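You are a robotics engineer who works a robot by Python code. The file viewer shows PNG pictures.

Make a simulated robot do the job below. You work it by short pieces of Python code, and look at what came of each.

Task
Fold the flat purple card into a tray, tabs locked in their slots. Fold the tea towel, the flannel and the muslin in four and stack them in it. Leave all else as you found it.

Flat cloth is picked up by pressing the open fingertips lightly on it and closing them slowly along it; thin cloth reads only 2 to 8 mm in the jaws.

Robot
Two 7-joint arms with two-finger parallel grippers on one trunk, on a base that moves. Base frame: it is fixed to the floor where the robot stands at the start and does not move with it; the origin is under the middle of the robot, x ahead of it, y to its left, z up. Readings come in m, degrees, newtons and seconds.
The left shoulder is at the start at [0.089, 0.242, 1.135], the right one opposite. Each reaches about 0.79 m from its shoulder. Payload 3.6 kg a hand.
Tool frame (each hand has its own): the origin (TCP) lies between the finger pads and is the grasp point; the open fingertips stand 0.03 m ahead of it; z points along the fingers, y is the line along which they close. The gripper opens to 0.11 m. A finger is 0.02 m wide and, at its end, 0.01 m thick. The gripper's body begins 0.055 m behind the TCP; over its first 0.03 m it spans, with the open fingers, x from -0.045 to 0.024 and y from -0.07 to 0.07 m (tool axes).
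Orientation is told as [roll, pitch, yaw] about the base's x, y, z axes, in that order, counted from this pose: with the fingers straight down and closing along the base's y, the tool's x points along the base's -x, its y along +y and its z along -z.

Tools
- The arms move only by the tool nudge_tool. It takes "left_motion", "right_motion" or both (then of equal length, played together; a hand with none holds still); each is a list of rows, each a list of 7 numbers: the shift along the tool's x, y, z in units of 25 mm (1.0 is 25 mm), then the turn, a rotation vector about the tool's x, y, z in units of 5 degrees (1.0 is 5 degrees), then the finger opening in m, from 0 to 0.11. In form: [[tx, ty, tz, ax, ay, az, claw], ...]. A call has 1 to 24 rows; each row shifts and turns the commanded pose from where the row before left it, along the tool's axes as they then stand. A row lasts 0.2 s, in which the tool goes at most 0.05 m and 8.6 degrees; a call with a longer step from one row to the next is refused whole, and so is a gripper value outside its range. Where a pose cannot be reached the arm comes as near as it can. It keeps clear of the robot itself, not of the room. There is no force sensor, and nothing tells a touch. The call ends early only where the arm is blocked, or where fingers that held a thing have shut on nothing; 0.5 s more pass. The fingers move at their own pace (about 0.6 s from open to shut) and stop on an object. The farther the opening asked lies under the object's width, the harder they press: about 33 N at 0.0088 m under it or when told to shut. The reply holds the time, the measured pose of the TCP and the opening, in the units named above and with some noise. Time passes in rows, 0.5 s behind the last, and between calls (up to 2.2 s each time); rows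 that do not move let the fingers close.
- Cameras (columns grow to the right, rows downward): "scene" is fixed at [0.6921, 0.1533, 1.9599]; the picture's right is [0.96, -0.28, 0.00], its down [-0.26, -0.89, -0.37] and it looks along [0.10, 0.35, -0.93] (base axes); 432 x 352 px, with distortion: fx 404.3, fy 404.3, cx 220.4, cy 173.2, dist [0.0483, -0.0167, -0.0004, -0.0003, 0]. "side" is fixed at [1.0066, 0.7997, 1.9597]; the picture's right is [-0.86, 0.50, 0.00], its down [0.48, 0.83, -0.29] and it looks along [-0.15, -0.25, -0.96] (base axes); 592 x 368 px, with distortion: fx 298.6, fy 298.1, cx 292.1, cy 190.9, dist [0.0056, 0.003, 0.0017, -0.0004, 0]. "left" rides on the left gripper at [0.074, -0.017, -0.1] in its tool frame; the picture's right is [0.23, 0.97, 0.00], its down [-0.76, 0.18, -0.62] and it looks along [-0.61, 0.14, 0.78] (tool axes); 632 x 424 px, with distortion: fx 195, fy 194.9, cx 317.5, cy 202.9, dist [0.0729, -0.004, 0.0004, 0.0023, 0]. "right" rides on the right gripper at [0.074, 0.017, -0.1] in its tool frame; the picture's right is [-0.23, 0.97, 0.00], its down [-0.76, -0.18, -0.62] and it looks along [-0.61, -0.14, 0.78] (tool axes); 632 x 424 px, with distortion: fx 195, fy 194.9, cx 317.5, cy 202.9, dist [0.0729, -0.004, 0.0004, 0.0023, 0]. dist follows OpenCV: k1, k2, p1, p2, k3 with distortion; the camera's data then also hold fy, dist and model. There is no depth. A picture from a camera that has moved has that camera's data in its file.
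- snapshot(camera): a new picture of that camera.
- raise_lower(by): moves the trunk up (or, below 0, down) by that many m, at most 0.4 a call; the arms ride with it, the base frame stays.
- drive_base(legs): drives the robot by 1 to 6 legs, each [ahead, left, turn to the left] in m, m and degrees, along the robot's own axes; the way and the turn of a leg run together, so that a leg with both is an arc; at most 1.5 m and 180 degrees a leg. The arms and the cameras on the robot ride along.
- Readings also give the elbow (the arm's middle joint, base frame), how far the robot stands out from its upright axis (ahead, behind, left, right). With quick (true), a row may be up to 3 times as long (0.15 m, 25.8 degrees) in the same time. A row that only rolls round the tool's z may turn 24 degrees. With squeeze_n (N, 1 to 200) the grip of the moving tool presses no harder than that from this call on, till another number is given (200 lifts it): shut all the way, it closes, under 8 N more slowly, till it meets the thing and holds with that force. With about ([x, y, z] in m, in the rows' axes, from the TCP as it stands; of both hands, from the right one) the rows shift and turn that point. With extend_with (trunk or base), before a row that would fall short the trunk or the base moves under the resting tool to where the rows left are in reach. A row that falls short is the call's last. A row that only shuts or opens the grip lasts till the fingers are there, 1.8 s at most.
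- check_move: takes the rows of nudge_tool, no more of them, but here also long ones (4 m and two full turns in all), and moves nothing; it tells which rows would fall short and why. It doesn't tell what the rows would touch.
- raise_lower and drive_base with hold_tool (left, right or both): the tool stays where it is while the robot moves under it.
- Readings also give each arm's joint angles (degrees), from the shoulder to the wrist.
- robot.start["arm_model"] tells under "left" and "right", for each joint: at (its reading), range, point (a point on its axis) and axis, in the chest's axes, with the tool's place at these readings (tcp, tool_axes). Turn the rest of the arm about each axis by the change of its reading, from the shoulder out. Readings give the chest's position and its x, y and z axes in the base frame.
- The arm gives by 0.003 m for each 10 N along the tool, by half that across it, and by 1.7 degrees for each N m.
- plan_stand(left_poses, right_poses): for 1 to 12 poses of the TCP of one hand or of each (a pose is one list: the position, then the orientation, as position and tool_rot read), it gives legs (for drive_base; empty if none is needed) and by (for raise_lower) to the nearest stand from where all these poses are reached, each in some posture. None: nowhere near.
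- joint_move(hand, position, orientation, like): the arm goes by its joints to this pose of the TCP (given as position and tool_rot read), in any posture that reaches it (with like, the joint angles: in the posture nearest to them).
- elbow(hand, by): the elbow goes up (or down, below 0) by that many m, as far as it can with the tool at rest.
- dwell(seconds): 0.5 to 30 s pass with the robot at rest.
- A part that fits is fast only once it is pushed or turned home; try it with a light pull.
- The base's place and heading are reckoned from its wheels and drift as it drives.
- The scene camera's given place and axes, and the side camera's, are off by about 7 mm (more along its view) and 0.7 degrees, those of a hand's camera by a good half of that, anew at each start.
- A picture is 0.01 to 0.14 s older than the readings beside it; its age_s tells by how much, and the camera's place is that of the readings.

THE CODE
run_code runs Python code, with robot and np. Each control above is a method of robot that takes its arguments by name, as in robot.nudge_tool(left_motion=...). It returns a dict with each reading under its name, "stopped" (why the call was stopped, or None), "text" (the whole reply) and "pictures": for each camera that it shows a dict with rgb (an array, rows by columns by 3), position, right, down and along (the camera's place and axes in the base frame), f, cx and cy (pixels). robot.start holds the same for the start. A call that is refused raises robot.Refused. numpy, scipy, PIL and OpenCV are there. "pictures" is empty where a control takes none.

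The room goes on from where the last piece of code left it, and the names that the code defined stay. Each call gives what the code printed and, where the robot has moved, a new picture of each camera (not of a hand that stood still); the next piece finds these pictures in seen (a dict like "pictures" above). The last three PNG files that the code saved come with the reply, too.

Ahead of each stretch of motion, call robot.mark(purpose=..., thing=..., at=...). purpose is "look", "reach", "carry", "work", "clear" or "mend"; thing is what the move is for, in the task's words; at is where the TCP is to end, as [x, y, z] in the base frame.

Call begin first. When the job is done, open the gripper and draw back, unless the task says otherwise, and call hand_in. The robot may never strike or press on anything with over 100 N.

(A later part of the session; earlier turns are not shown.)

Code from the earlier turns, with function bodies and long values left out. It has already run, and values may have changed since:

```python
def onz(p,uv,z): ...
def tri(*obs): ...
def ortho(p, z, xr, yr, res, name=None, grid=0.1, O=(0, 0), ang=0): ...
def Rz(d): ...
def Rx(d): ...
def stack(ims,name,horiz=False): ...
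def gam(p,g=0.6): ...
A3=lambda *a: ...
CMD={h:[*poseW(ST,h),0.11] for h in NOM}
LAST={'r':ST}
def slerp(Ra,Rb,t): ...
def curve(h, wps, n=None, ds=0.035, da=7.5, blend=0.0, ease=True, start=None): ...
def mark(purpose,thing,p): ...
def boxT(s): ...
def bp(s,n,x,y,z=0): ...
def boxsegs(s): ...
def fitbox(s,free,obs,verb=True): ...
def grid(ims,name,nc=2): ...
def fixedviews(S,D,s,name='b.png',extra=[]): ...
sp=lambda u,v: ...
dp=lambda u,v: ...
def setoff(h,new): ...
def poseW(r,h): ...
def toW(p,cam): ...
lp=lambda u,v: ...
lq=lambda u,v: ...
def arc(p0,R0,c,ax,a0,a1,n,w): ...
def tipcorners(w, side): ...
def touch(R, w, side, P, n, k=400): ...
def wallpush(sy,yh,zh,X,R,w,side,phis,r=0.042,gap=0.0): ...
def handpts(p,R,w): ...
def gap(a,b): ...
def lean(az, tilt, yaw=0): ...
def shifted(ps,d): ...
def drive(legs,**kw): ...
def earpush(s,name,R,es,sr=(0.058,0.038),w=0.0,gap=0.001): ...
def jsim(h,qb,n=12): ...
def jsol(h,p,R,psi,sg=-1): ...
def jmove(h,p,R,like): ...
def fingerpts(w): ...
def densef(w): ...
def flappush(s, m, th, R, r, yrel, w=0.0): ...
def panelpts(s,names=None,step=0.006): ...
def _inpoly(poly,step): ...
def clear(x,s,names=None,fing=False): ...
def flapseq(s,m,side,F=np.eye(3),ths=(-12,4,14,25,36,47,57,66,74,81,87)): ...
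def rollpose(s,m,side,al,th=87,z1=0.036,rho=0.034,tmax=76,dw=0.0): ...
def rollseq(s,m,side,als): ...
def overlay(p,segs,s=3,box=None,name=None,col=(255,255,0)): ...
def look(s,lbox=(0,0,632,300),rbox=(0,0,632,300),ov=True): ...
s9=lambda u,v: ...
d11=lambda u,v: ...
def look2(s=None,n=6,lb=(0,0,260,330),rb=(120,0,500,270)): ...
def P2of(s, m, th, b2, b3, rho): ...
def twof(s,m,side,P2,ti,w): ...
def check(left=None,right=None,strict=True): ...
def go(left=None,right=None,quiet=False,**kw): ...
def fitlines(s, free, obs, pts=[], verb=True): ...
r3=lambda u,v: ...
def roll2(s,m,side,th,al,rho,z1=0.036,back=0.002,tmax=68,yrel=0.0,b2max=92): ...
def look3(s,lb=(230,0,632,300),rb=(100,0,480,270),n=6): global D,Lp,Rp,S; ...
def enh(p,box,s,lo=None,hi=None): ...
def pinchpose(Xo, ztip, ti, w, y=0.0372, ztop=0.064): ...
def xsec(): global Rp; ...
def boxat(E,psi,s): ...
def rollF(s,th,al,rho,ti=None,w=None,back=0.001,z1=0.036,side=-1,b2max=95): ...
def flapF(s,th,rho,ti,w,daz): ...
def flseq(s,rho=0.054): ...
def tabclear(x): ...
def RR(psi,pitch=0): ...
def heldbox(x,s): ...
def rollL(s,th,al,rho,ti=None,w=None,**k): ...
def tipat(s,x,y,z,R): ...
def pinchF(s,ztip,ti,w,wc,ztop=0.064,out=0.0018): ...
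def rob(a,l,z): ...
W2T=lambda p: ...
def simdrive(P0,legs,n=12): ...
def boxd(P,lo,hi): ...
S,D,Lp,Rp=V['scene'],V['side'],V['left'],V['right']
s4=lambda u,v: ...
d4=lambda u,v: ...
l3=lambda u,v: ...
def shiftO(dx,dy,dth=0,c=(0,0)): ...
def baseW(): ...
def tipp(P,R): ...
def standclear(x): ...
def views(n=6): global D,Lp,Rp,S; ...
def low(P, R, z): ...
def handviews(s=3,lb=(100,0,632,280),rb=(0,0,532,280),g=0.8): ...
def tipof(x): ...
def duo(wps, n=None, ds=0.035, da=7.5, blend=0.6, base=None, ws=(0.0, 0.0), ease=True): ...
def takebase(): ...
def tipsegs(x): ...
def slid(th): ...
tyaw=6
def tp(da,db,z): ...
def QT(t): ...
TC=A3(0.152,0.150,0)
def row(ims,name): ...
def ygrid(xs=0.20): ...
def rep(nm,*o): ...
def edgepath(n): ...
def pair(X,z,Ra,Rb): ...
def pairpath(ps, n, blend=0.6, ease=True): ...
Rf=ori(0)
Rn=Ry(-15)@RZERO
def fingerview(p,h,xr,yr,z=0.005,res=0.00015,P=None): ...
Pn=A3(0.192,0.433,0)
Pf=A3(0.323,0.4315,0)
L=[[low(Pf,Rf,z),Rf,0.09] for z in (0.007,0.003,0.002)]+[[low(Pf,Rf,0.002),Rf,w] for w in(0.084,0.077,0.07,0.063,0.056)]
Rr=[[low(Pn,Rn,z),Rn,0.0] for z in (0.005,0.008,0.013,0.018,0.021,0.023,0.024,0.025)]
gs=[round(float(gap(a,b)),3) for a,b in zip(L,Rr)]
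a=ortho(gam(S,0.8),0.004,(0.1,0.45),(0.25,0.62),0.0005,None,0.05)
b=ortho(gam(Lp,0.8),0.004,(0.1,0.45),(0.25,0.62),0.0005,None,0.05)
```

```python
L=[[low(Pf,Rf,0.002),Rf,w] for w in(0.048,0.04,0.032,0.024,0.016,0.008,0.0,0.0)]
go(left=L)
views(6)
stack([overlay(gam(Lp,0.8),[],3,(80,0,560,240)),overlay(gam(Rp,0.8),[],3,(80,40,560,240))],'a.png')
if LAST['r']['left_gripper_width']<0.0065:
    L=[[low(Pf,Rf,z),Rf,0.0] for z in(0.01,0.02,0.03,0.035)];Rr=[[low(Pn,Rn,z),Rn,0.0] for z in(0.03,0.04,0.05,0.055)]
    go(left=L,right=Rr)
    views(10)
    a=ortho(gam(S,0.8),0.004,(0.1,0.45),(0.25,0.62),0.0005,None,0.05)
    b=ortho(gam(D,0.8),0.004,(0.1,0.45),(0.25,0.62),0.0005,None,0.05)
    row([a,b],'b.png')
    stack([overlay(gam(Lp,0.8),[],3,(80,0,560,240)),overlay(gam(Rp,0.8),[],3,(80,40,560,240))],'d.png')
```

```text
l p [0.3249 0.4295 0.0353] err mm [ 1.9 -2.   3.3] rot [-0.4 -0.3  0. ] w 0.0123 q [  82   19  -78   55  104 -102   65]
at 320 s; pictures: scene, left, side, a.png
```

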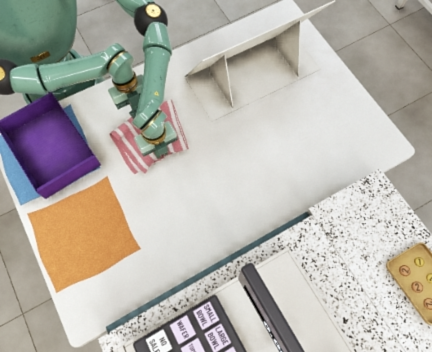

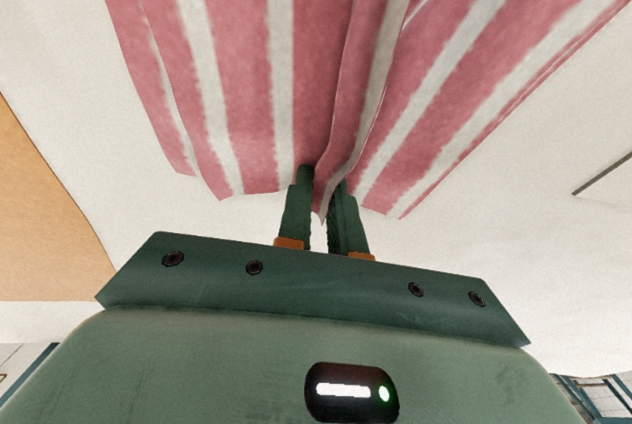

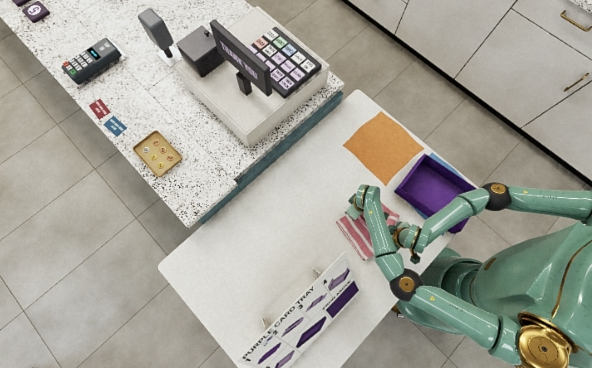

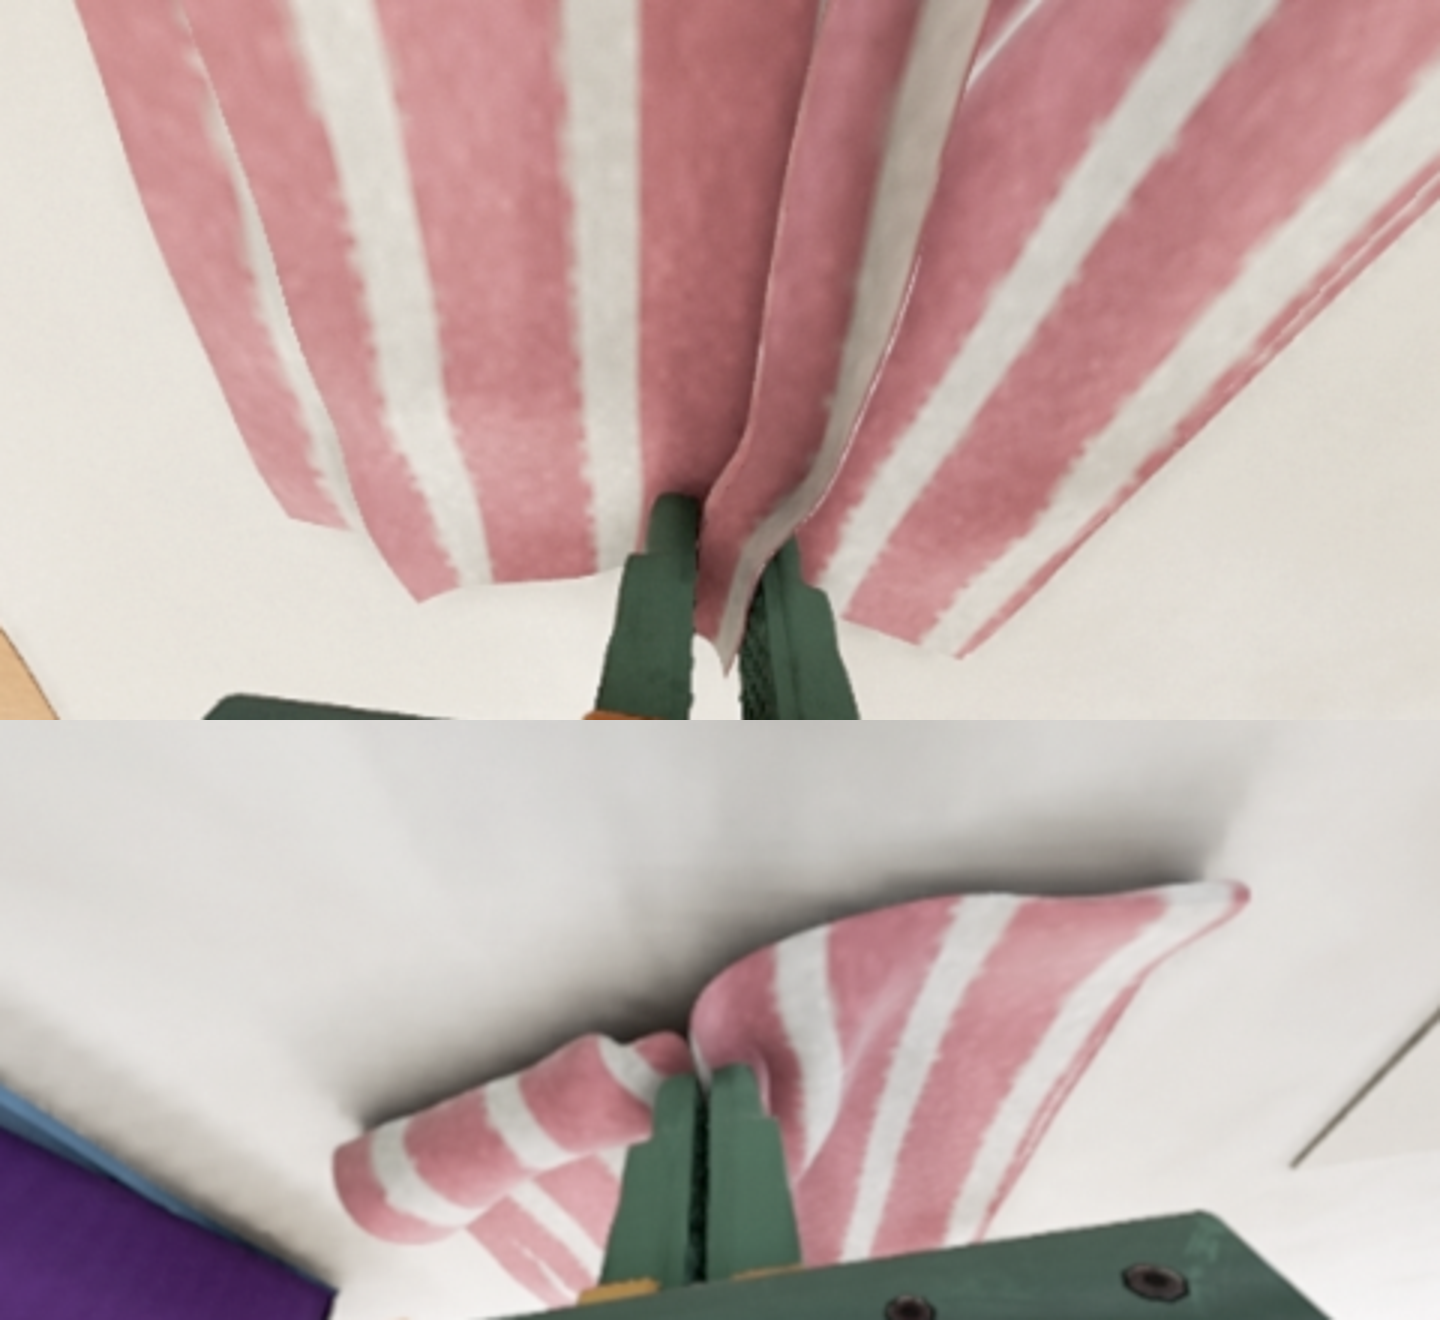

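```python
L=[[low(Pf,Rf,z),Rf,0.0] for z in(0.008,0.018,0.028,0.038,0.043)];Rr=[[low(Pn,Rn,z),Rn,0.0] for z in(0.03,0.04,0.05,0.06,0.065)]
mark('carry','tea towel',L[-1][0])
go(left=L,right=Rr)
views(10)
row([overlay(gam(S,0.9),[],9,(100,90,205,185)),overlay(gam(D,0.9),[],10,(325,180,420,270))],'b.png')
stack([overlay(gam(Lp,0.8),[],3,(80,0,560,240)),overlay(gam(Rp,0.8),[],3,(80,0,560,240))],'d.png')
```

```text
l p [0.3245 0.4308 0.0737] err mm [ 1.5 -0.7  0.7] rot [-0.2 -0.2 -0.1] w 0.0120 q [  85   21  -77   59  108 -108   70]
 r p [0.185  0.4339 0.096 ] err mm [ 0.7  0.9 -0.4] rot [-0.   0.2  0.1] w 0.0021 q [  82  -22  -82   59   89 -111  115]
at 321 s; pictures: scene, right, left, side, b.png, d.png
```

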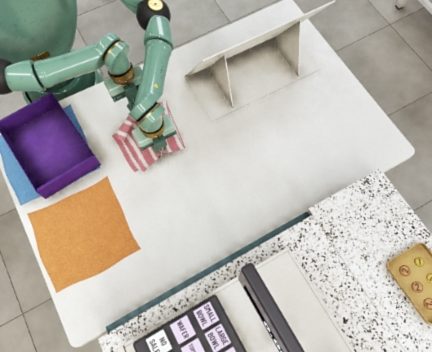

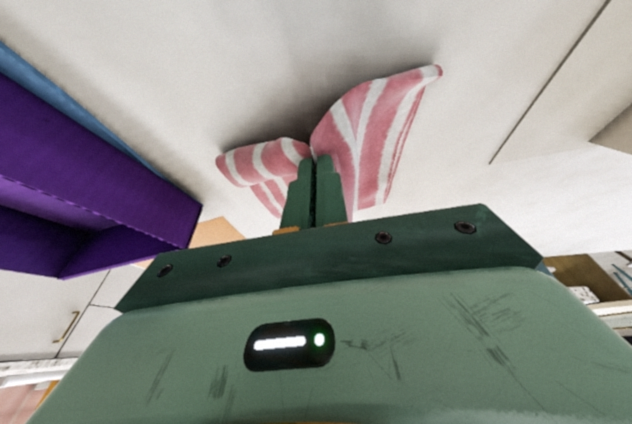

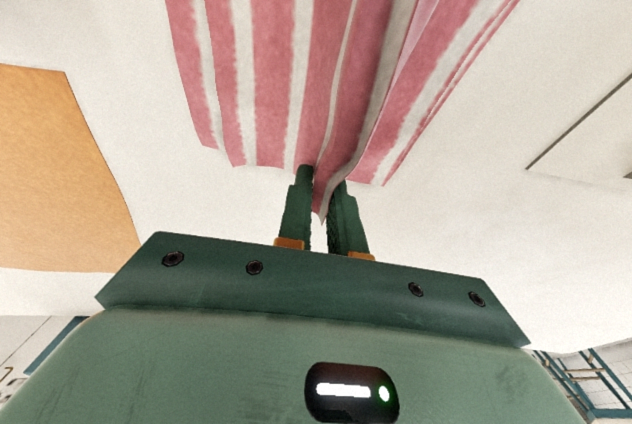

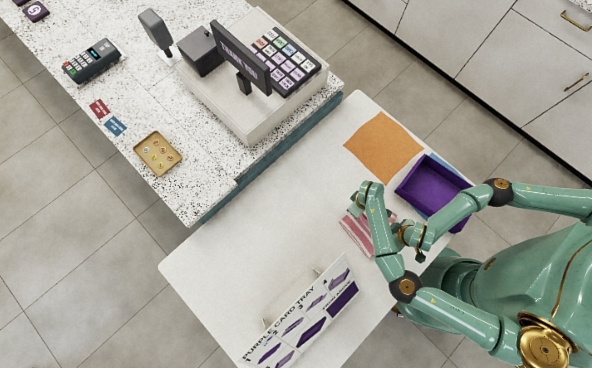

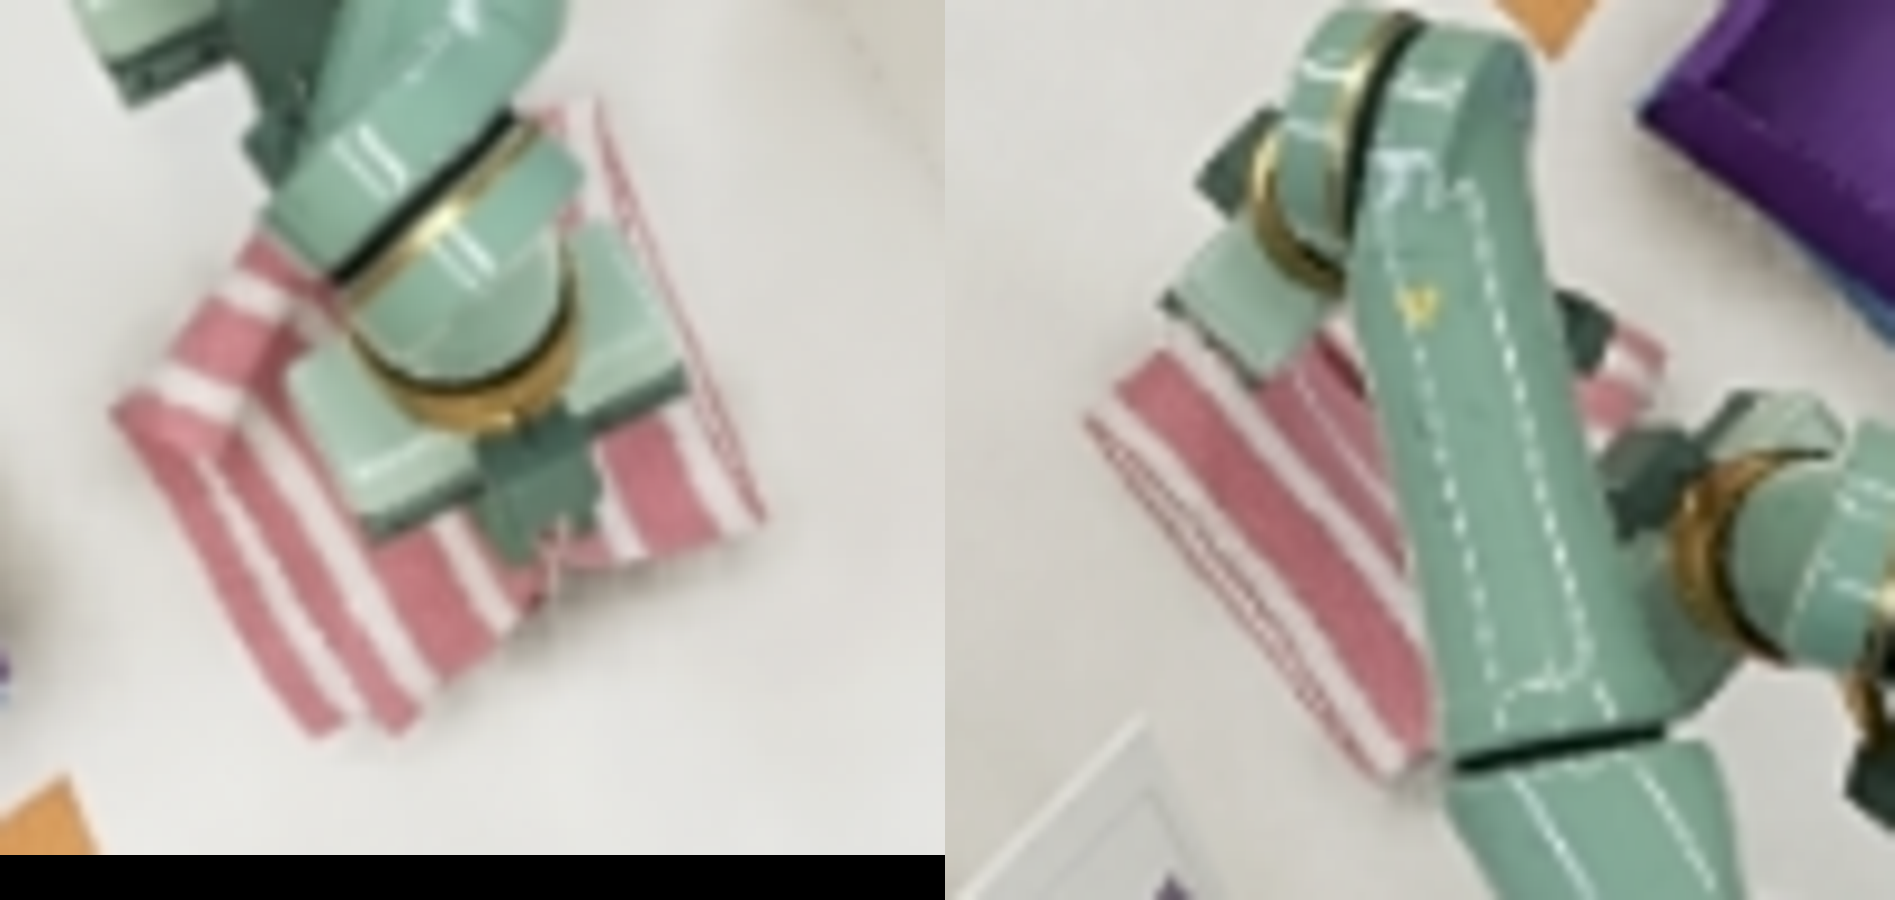

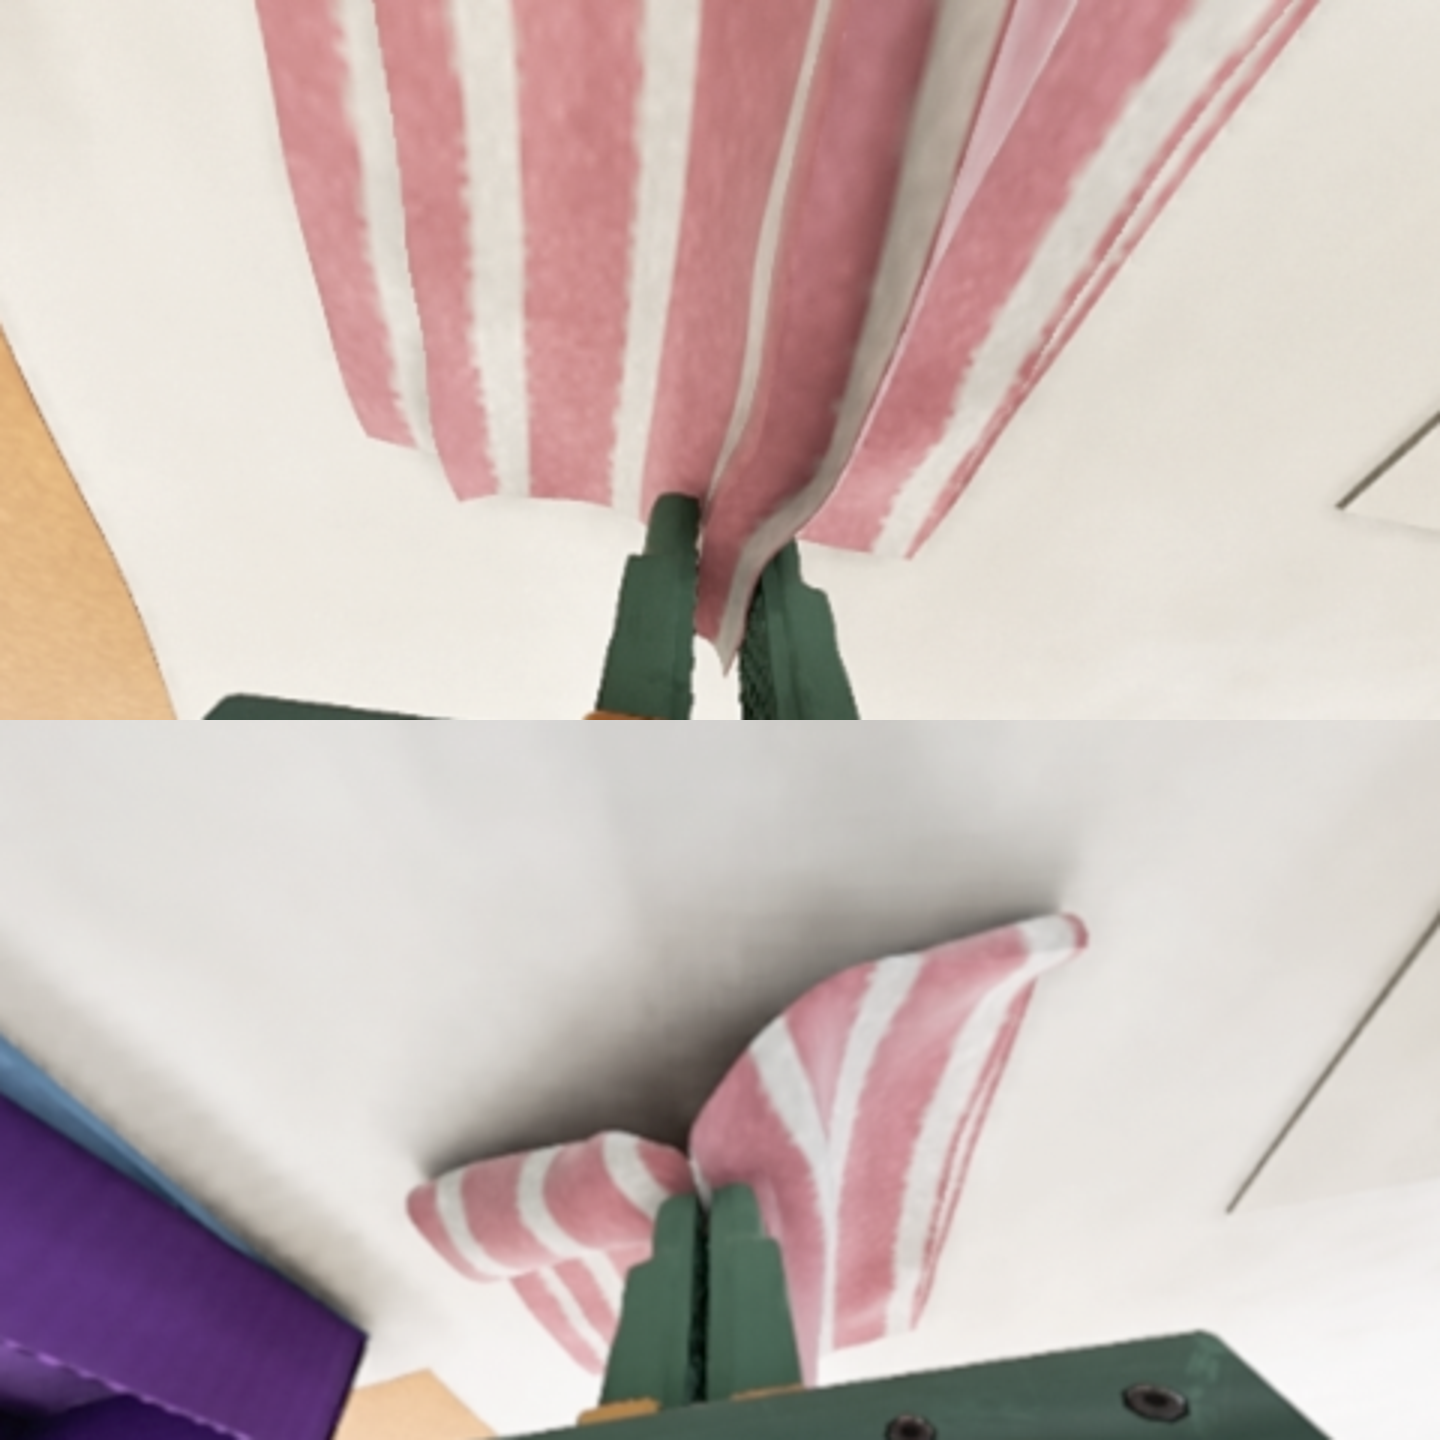

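```python
L=[[low(Pf,Rf,z),Rf,0.0] for z in(0.05,0.063,0.076,0.087,0.092)];Rr=[[low(Pn,Rn,z),Rn,0.0] for z in(0.074,0.089,0.104,0.116,0.122)]
go(left=L,right=Rr)
views(10)
row([overlay(gam(S,0.9),[],9,(100,90,205,185)),overlay(gam(D,0.9),[],10,(325,180,420,270))],'b.png')
stack([overlay(gam(Lp,0.8),[],3,(80,0,560,240)),overlay(gam(Rp,0.8),[],3,(80,0,560,240))],'d.png')
```

```text
l p [0.324  0.4307 0.1223] err mm [ 1.  -0.8  0.3] rot [-0.1 -0.3 -0.2] w 0.0120 q [  91   22  -79   62  115 -112   74]
 r p [0.185  0.4348 0.1526] err mm [ 0.8  1.8 -0.8] rot [0.1 0.2 0.1] w 0.0021 q [  88  -22  -78   61   96 -118  120]
at 323 s; pictures: scene, right, left, side, b.png, d.png
```

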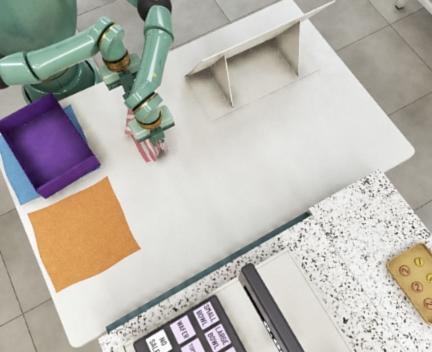

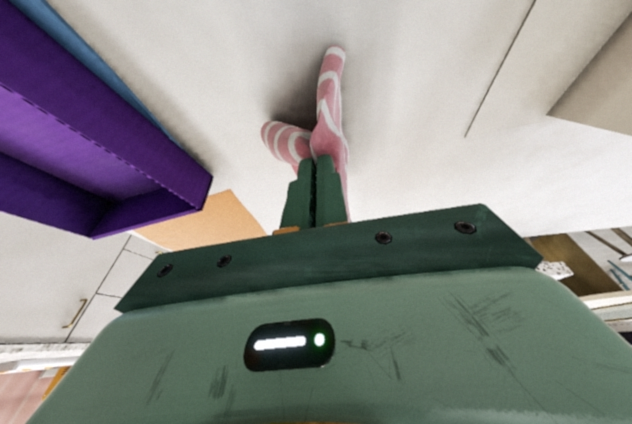

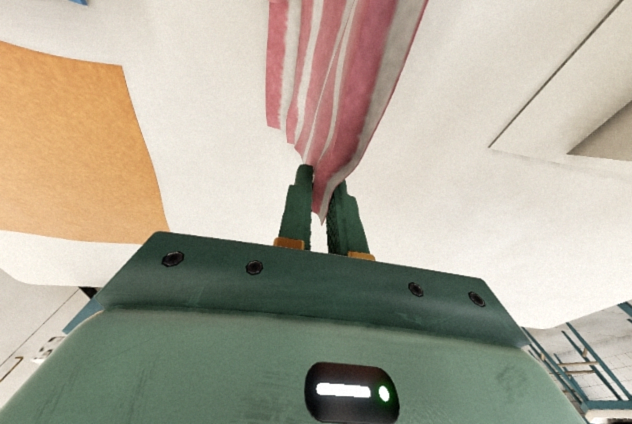

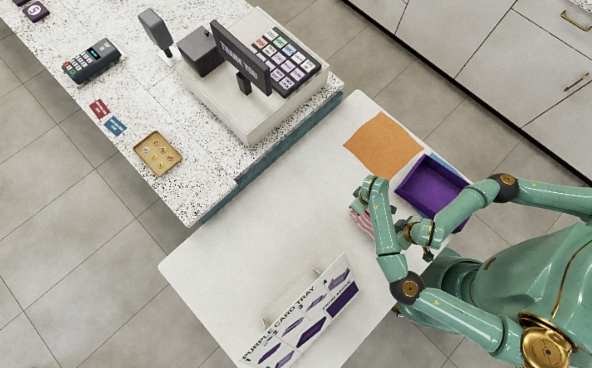

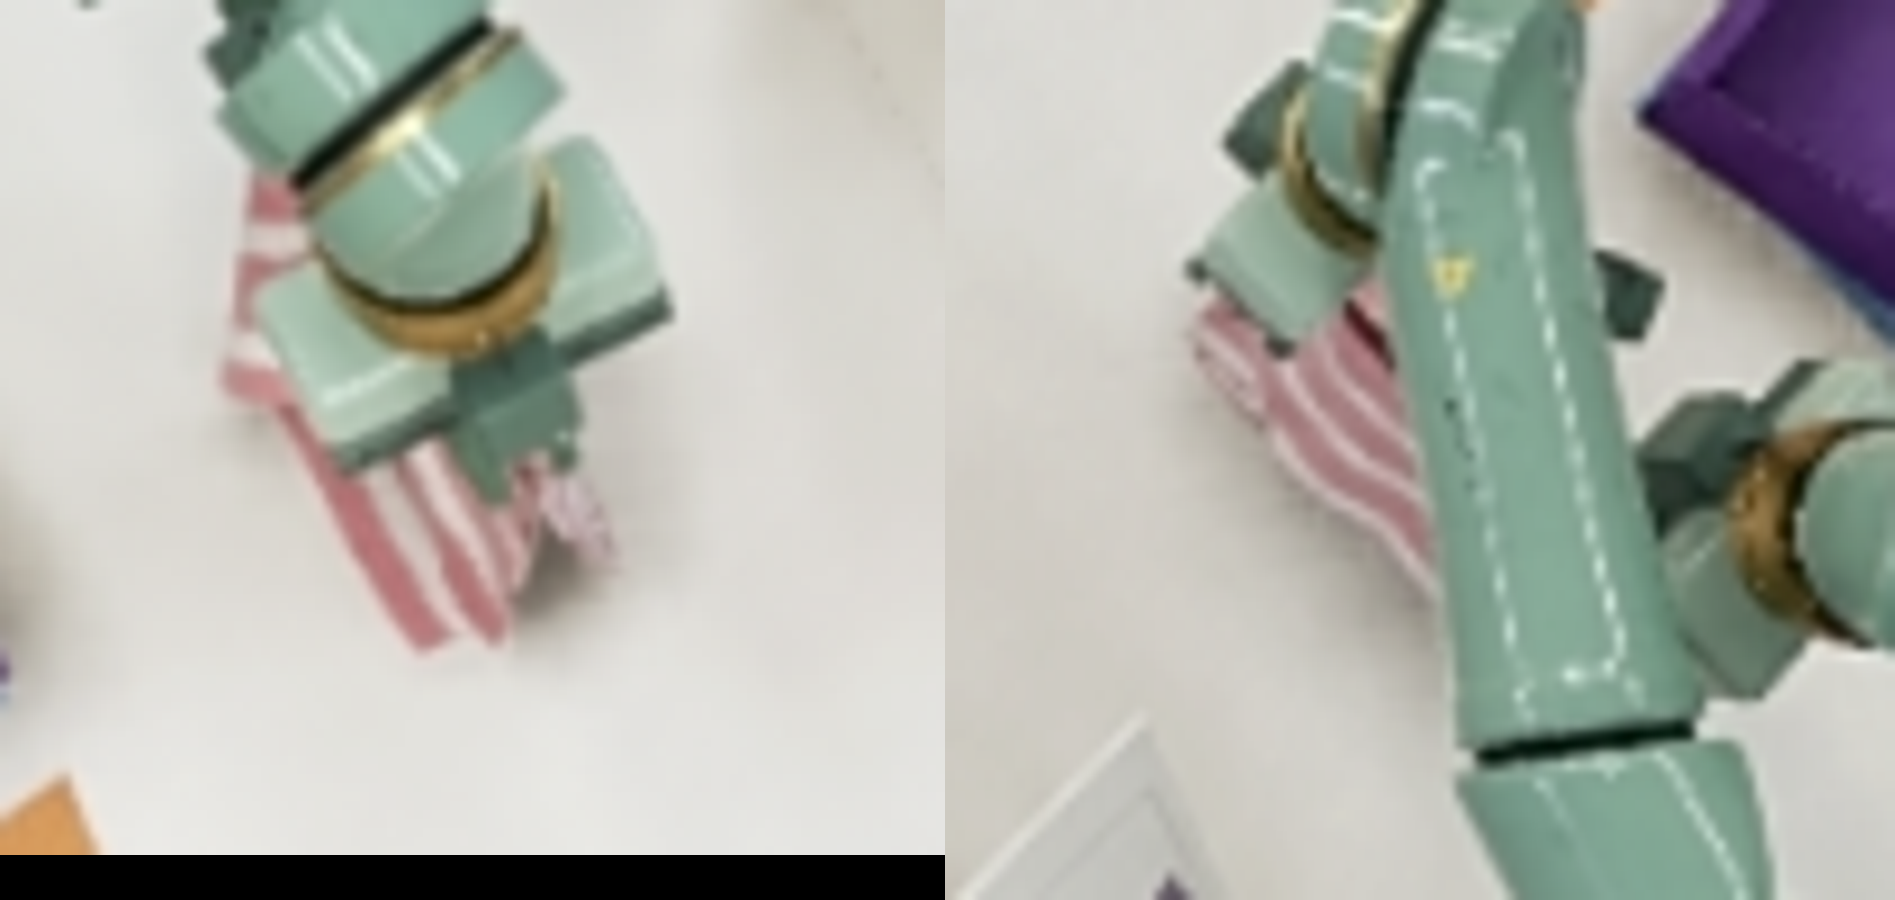

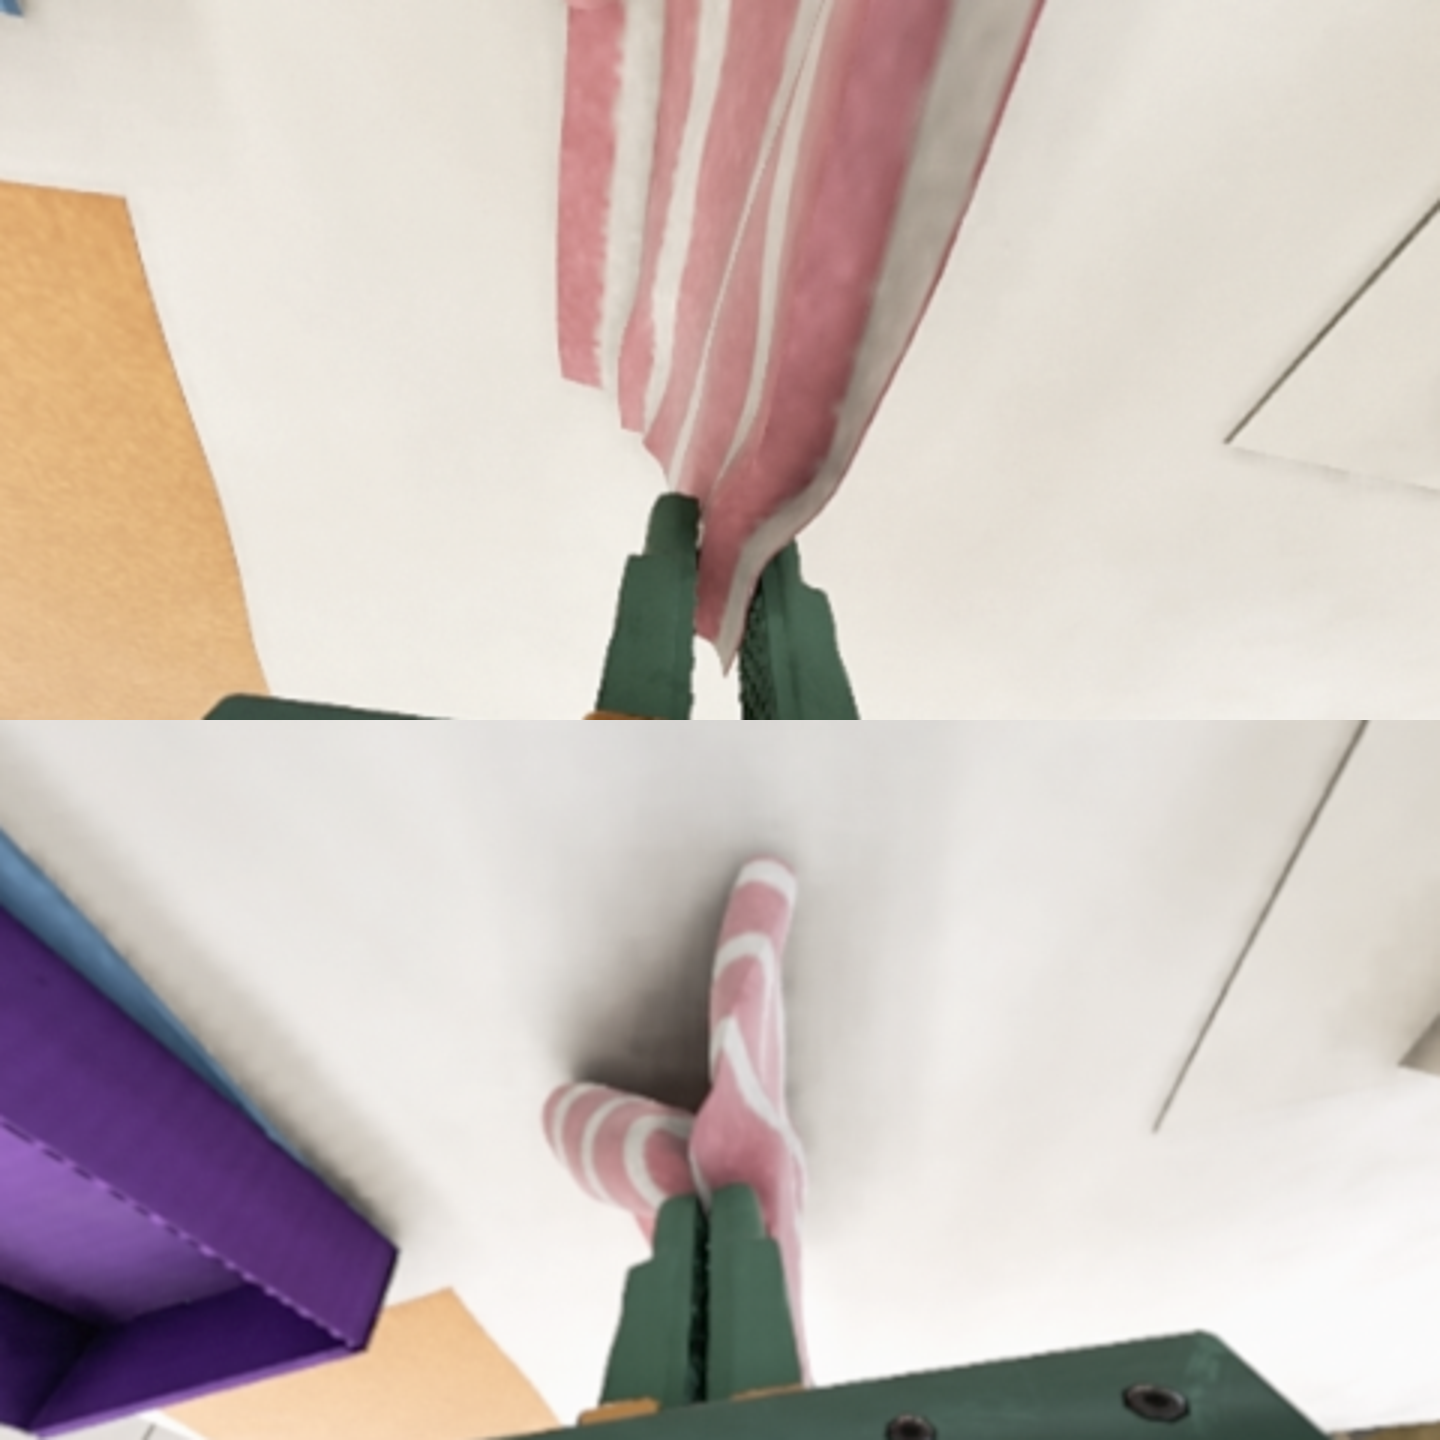

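```python
def laypair(seq,n,RLb,RRb,blend=0.7):
    # seq: (left tip, right tip, rotation applied to both hands)
    L=curve('left',[(tipp(a,Q@RLb),Q@RLb,0) for a,b,Q in seq],n=200,ease=False);
    pts=[(tipof(CMD['left']),tipof(CMD['right']),CMD['left'][1]@RLb.T)]+list(seq)
    s=np.r_[0,np.cumsum([max(np.linalg.norm(q[0]-p[0]),np.linalg.norm(q[1]-p[1])) for p,q in zip(pts,pts[1:])])]
    def at(u):
        i=min(max(np.searchsorted(s,u)-1,0),len(seq)-1);t=(u-s[i])/(s[i+1]-s[i]);return pts[i][0]*(1-t)+pts[i+1][0]*t,pts[i][1]*(1-t)+pts[i+1][1]*t,slerp(pts[i][2],pts[i+1][2],t)
    v=np.ones(n);v[0]=v[-1]=0.5;L=[];Rr=[]
    for u in np.cumsum(v)/v.sum()*s[-1]:
        a,b,Q=at(u);bb=min(blend*s[-1]/n,u,s[-1]-u)
        if bb>1e-6:
            qs=[at(w) for w in np.linspace(u-bb,u+bb,7)];a=np.mean([q[0] for q in qs],0);b=np.mean([q[1] for q in qs],0)
        L.append([tipp(a,Q@RLb),Q@RLb,0.0]);Rr.append([tipp(b,Q@RRb),Q@RRb,0.0])
    return L,Rr
QQ=lambda t:Rz(tyaw)@Rx(t)
a0=tipof(CMD['left']);b0=tipof(CMD['right'])
seq=[(a0+A3(0,-0.01,0.07),b0+A3(0,-0.01,0.07),np.eye(3)),(a0+A3(-0.02,-0.09,0.11),b0+A3(-0.02,-0.09,0.11),Rz(1)),
     (tp(0.073,0.03,0.202),tp(-0.058,0.03,0.232),QQ(-3)),(tp(0.073,-0.045,0.18),tp(-0.058,-0.043,0.21),QQ(-6)),(tp(0.073,-0.06,0.135),tp(-0.058,-0.056,0.165),QQ(-8))]
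L,Rr=laypair(seq,19,Rf,Rn)
print([round(float(gap(a,b)),3) for a,b in zip(L,Rr)][::4])
check(left=L,right=Rr)
mark('carry','tea towel',L[-1][0])
go(left=L,right=Rr)
views(10)
row([overlay(gam(S,0.9),[],8,(0,90,110,205)),overlay(gam(D,0.9),[],9,(390,135,500,240))],'b.png')
stack([overlay(gam(Lp,0.8),[],3,(80,0,560,240)),overlay(gam(Rp,0.8),[],3,(80,0,560,240))],'d.png')
```

```text
[0.03, 0.029, 0.03, 0.031, 0.031]
check 19 every row is in reach
 l p [0.2326 0.1014 0.166 ] err mm [ 2.2 -0.8  1.3] rot [-0.2  0.1  0.2] w 0.0120 q [  98  -17  -85   47  120 -103  102]
 r p [0.0934 0.093  0.1932] err mm [ 1.4  1.6 -0.5] rot [-0.3 -0.1  0.2] w 0.0021 q [  94   41  -79  138  127 -135  138]
at 329 s; pictures: scene, right, left, side, b.png, d.png
```

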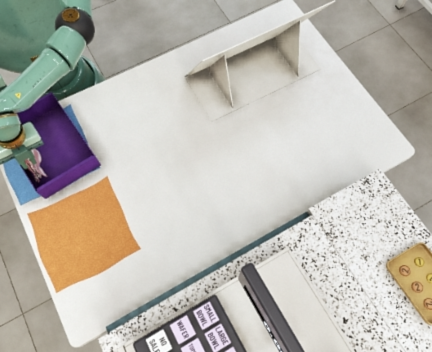

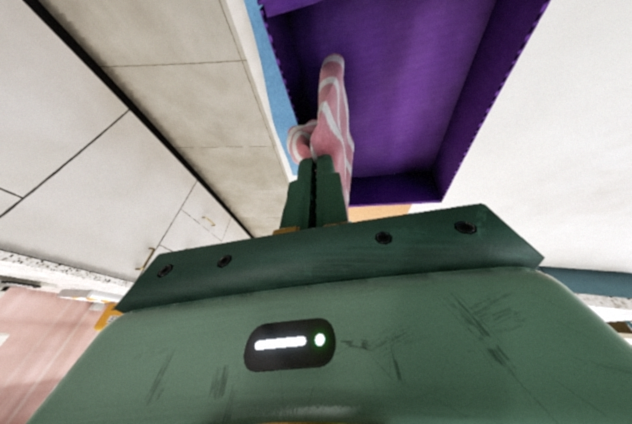

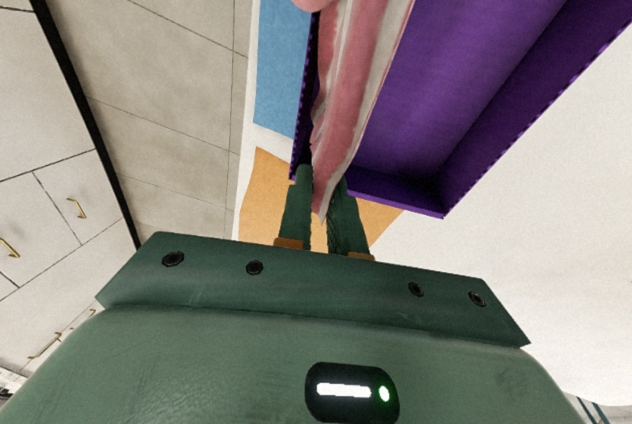

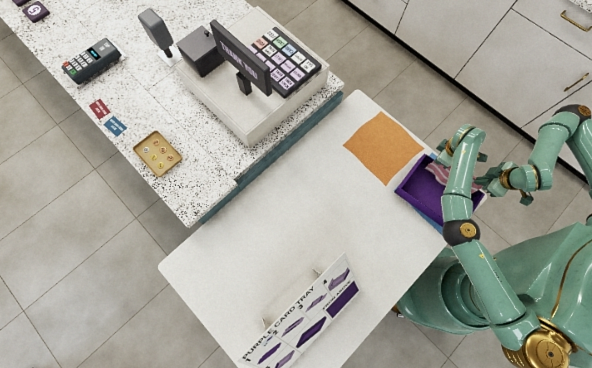

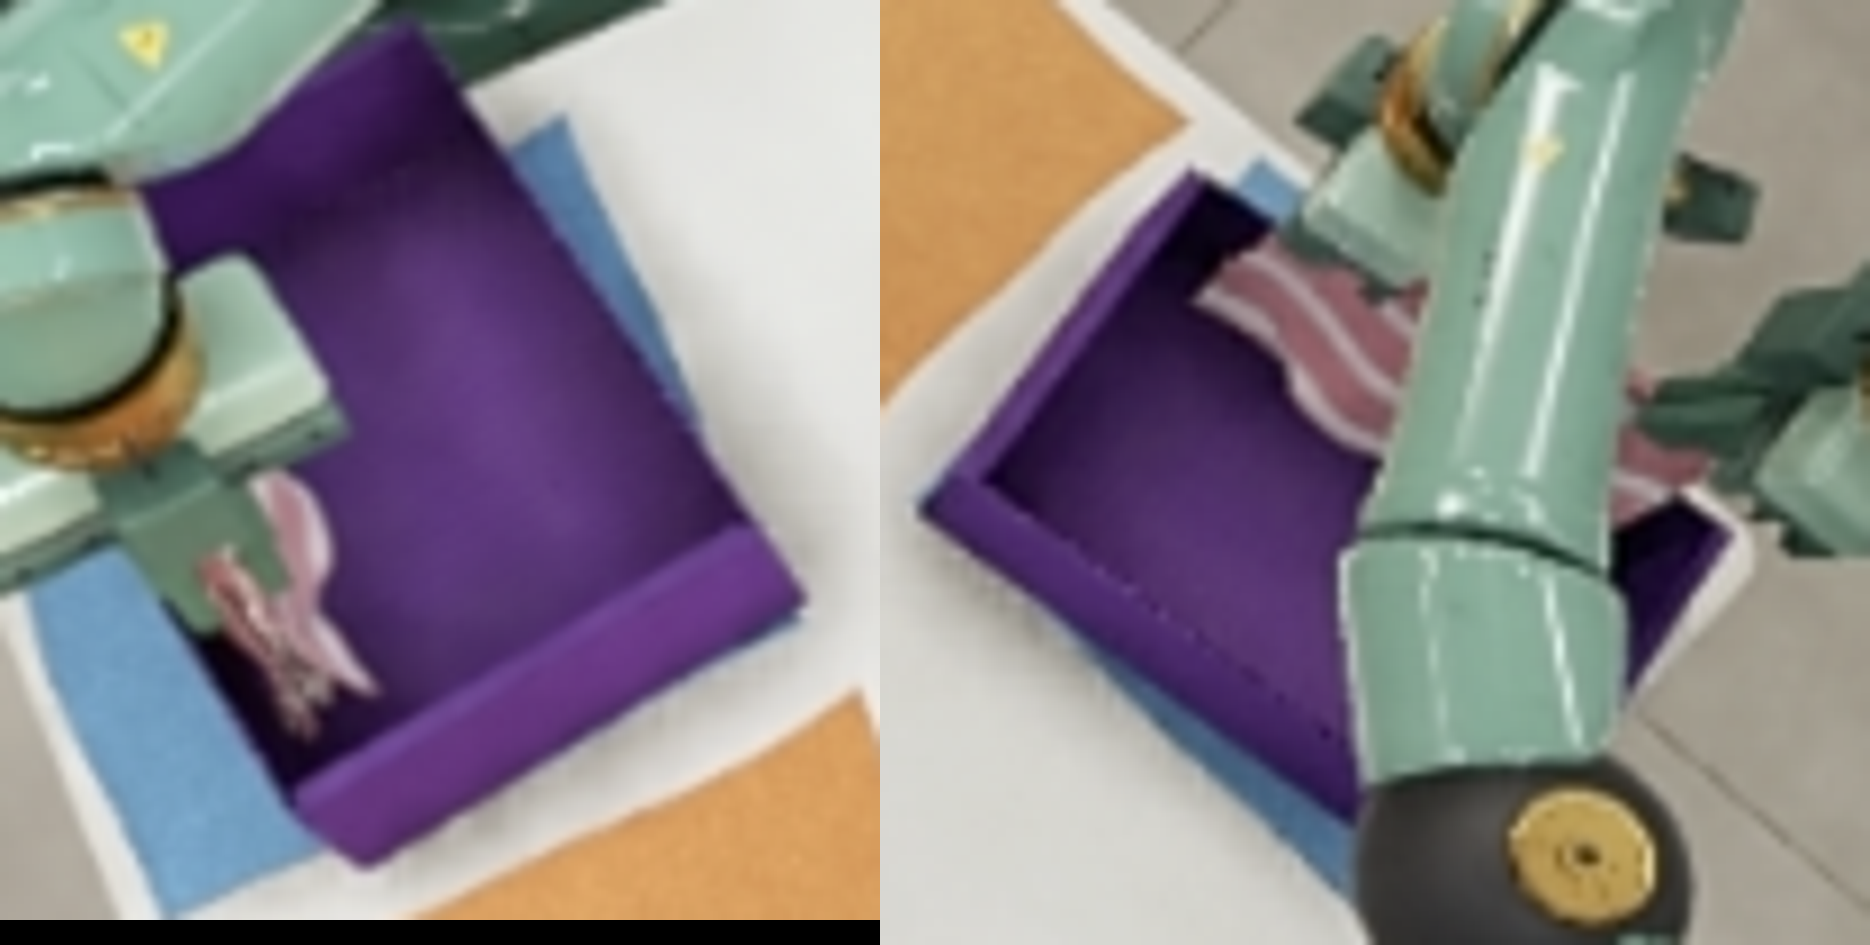

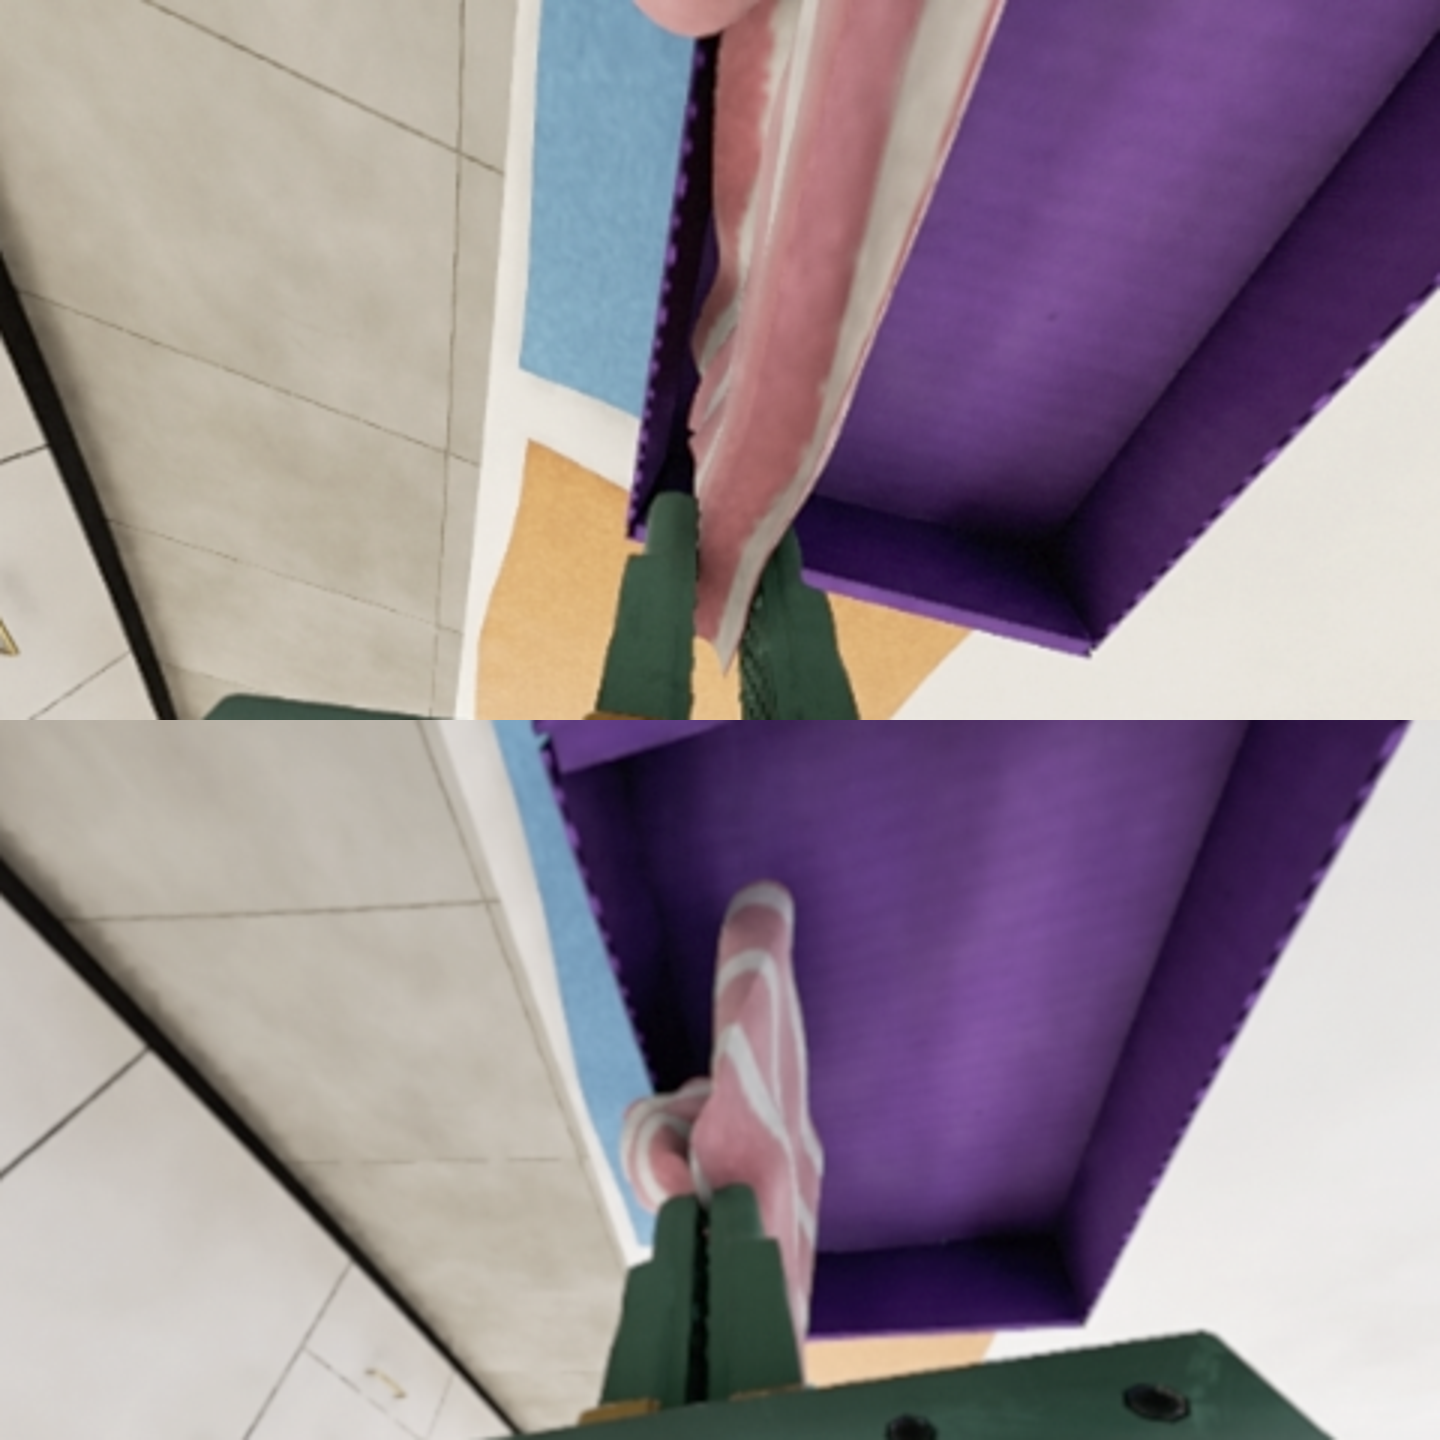

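```python
toT=lambda P:(Rz(-tyaw)@(P-TC)).round(3)
for z in(0.03,0.05,0.07):
    print(z,toT(onz(Rp,(296.7,126.7),z)),toT(onz(Rp,(80+765/3,165/3),z)),toT(onz(Lp,(80+680/3,34/3),z)))
print(tri((S,(375/8,90+692/8)),(D,(390+(1195-880)/9,135+300/9))))
row([overlay(gam(Rp,0.8),[],10,(270,100,360,190)),overlay(gam(Lp,0.8),[],8,(270,0,390,110))],'a.png')
```

```text
0.03 [-0.007 -0.107  0.03 ] [-0.077 -0.044  0.03 ] [-0.014 -0.108  0.03 ]
0.05 [-0.019 -0.1    0.05 ] [-0.084 -0.042  0.05 ] [-0.012 -0.104  0.05 ]
0.07 [-0.032 -0.093  0.07 ] [-0.09 -0.04  0.07] [-0.011 -0.1    0.07 ]
(array([0.2518, 0.1114, 0.0432]), [np.float64(0.000540063517593085), np.float64(0.0005400635175931484)])
at 329 s; pictures: a.png
```

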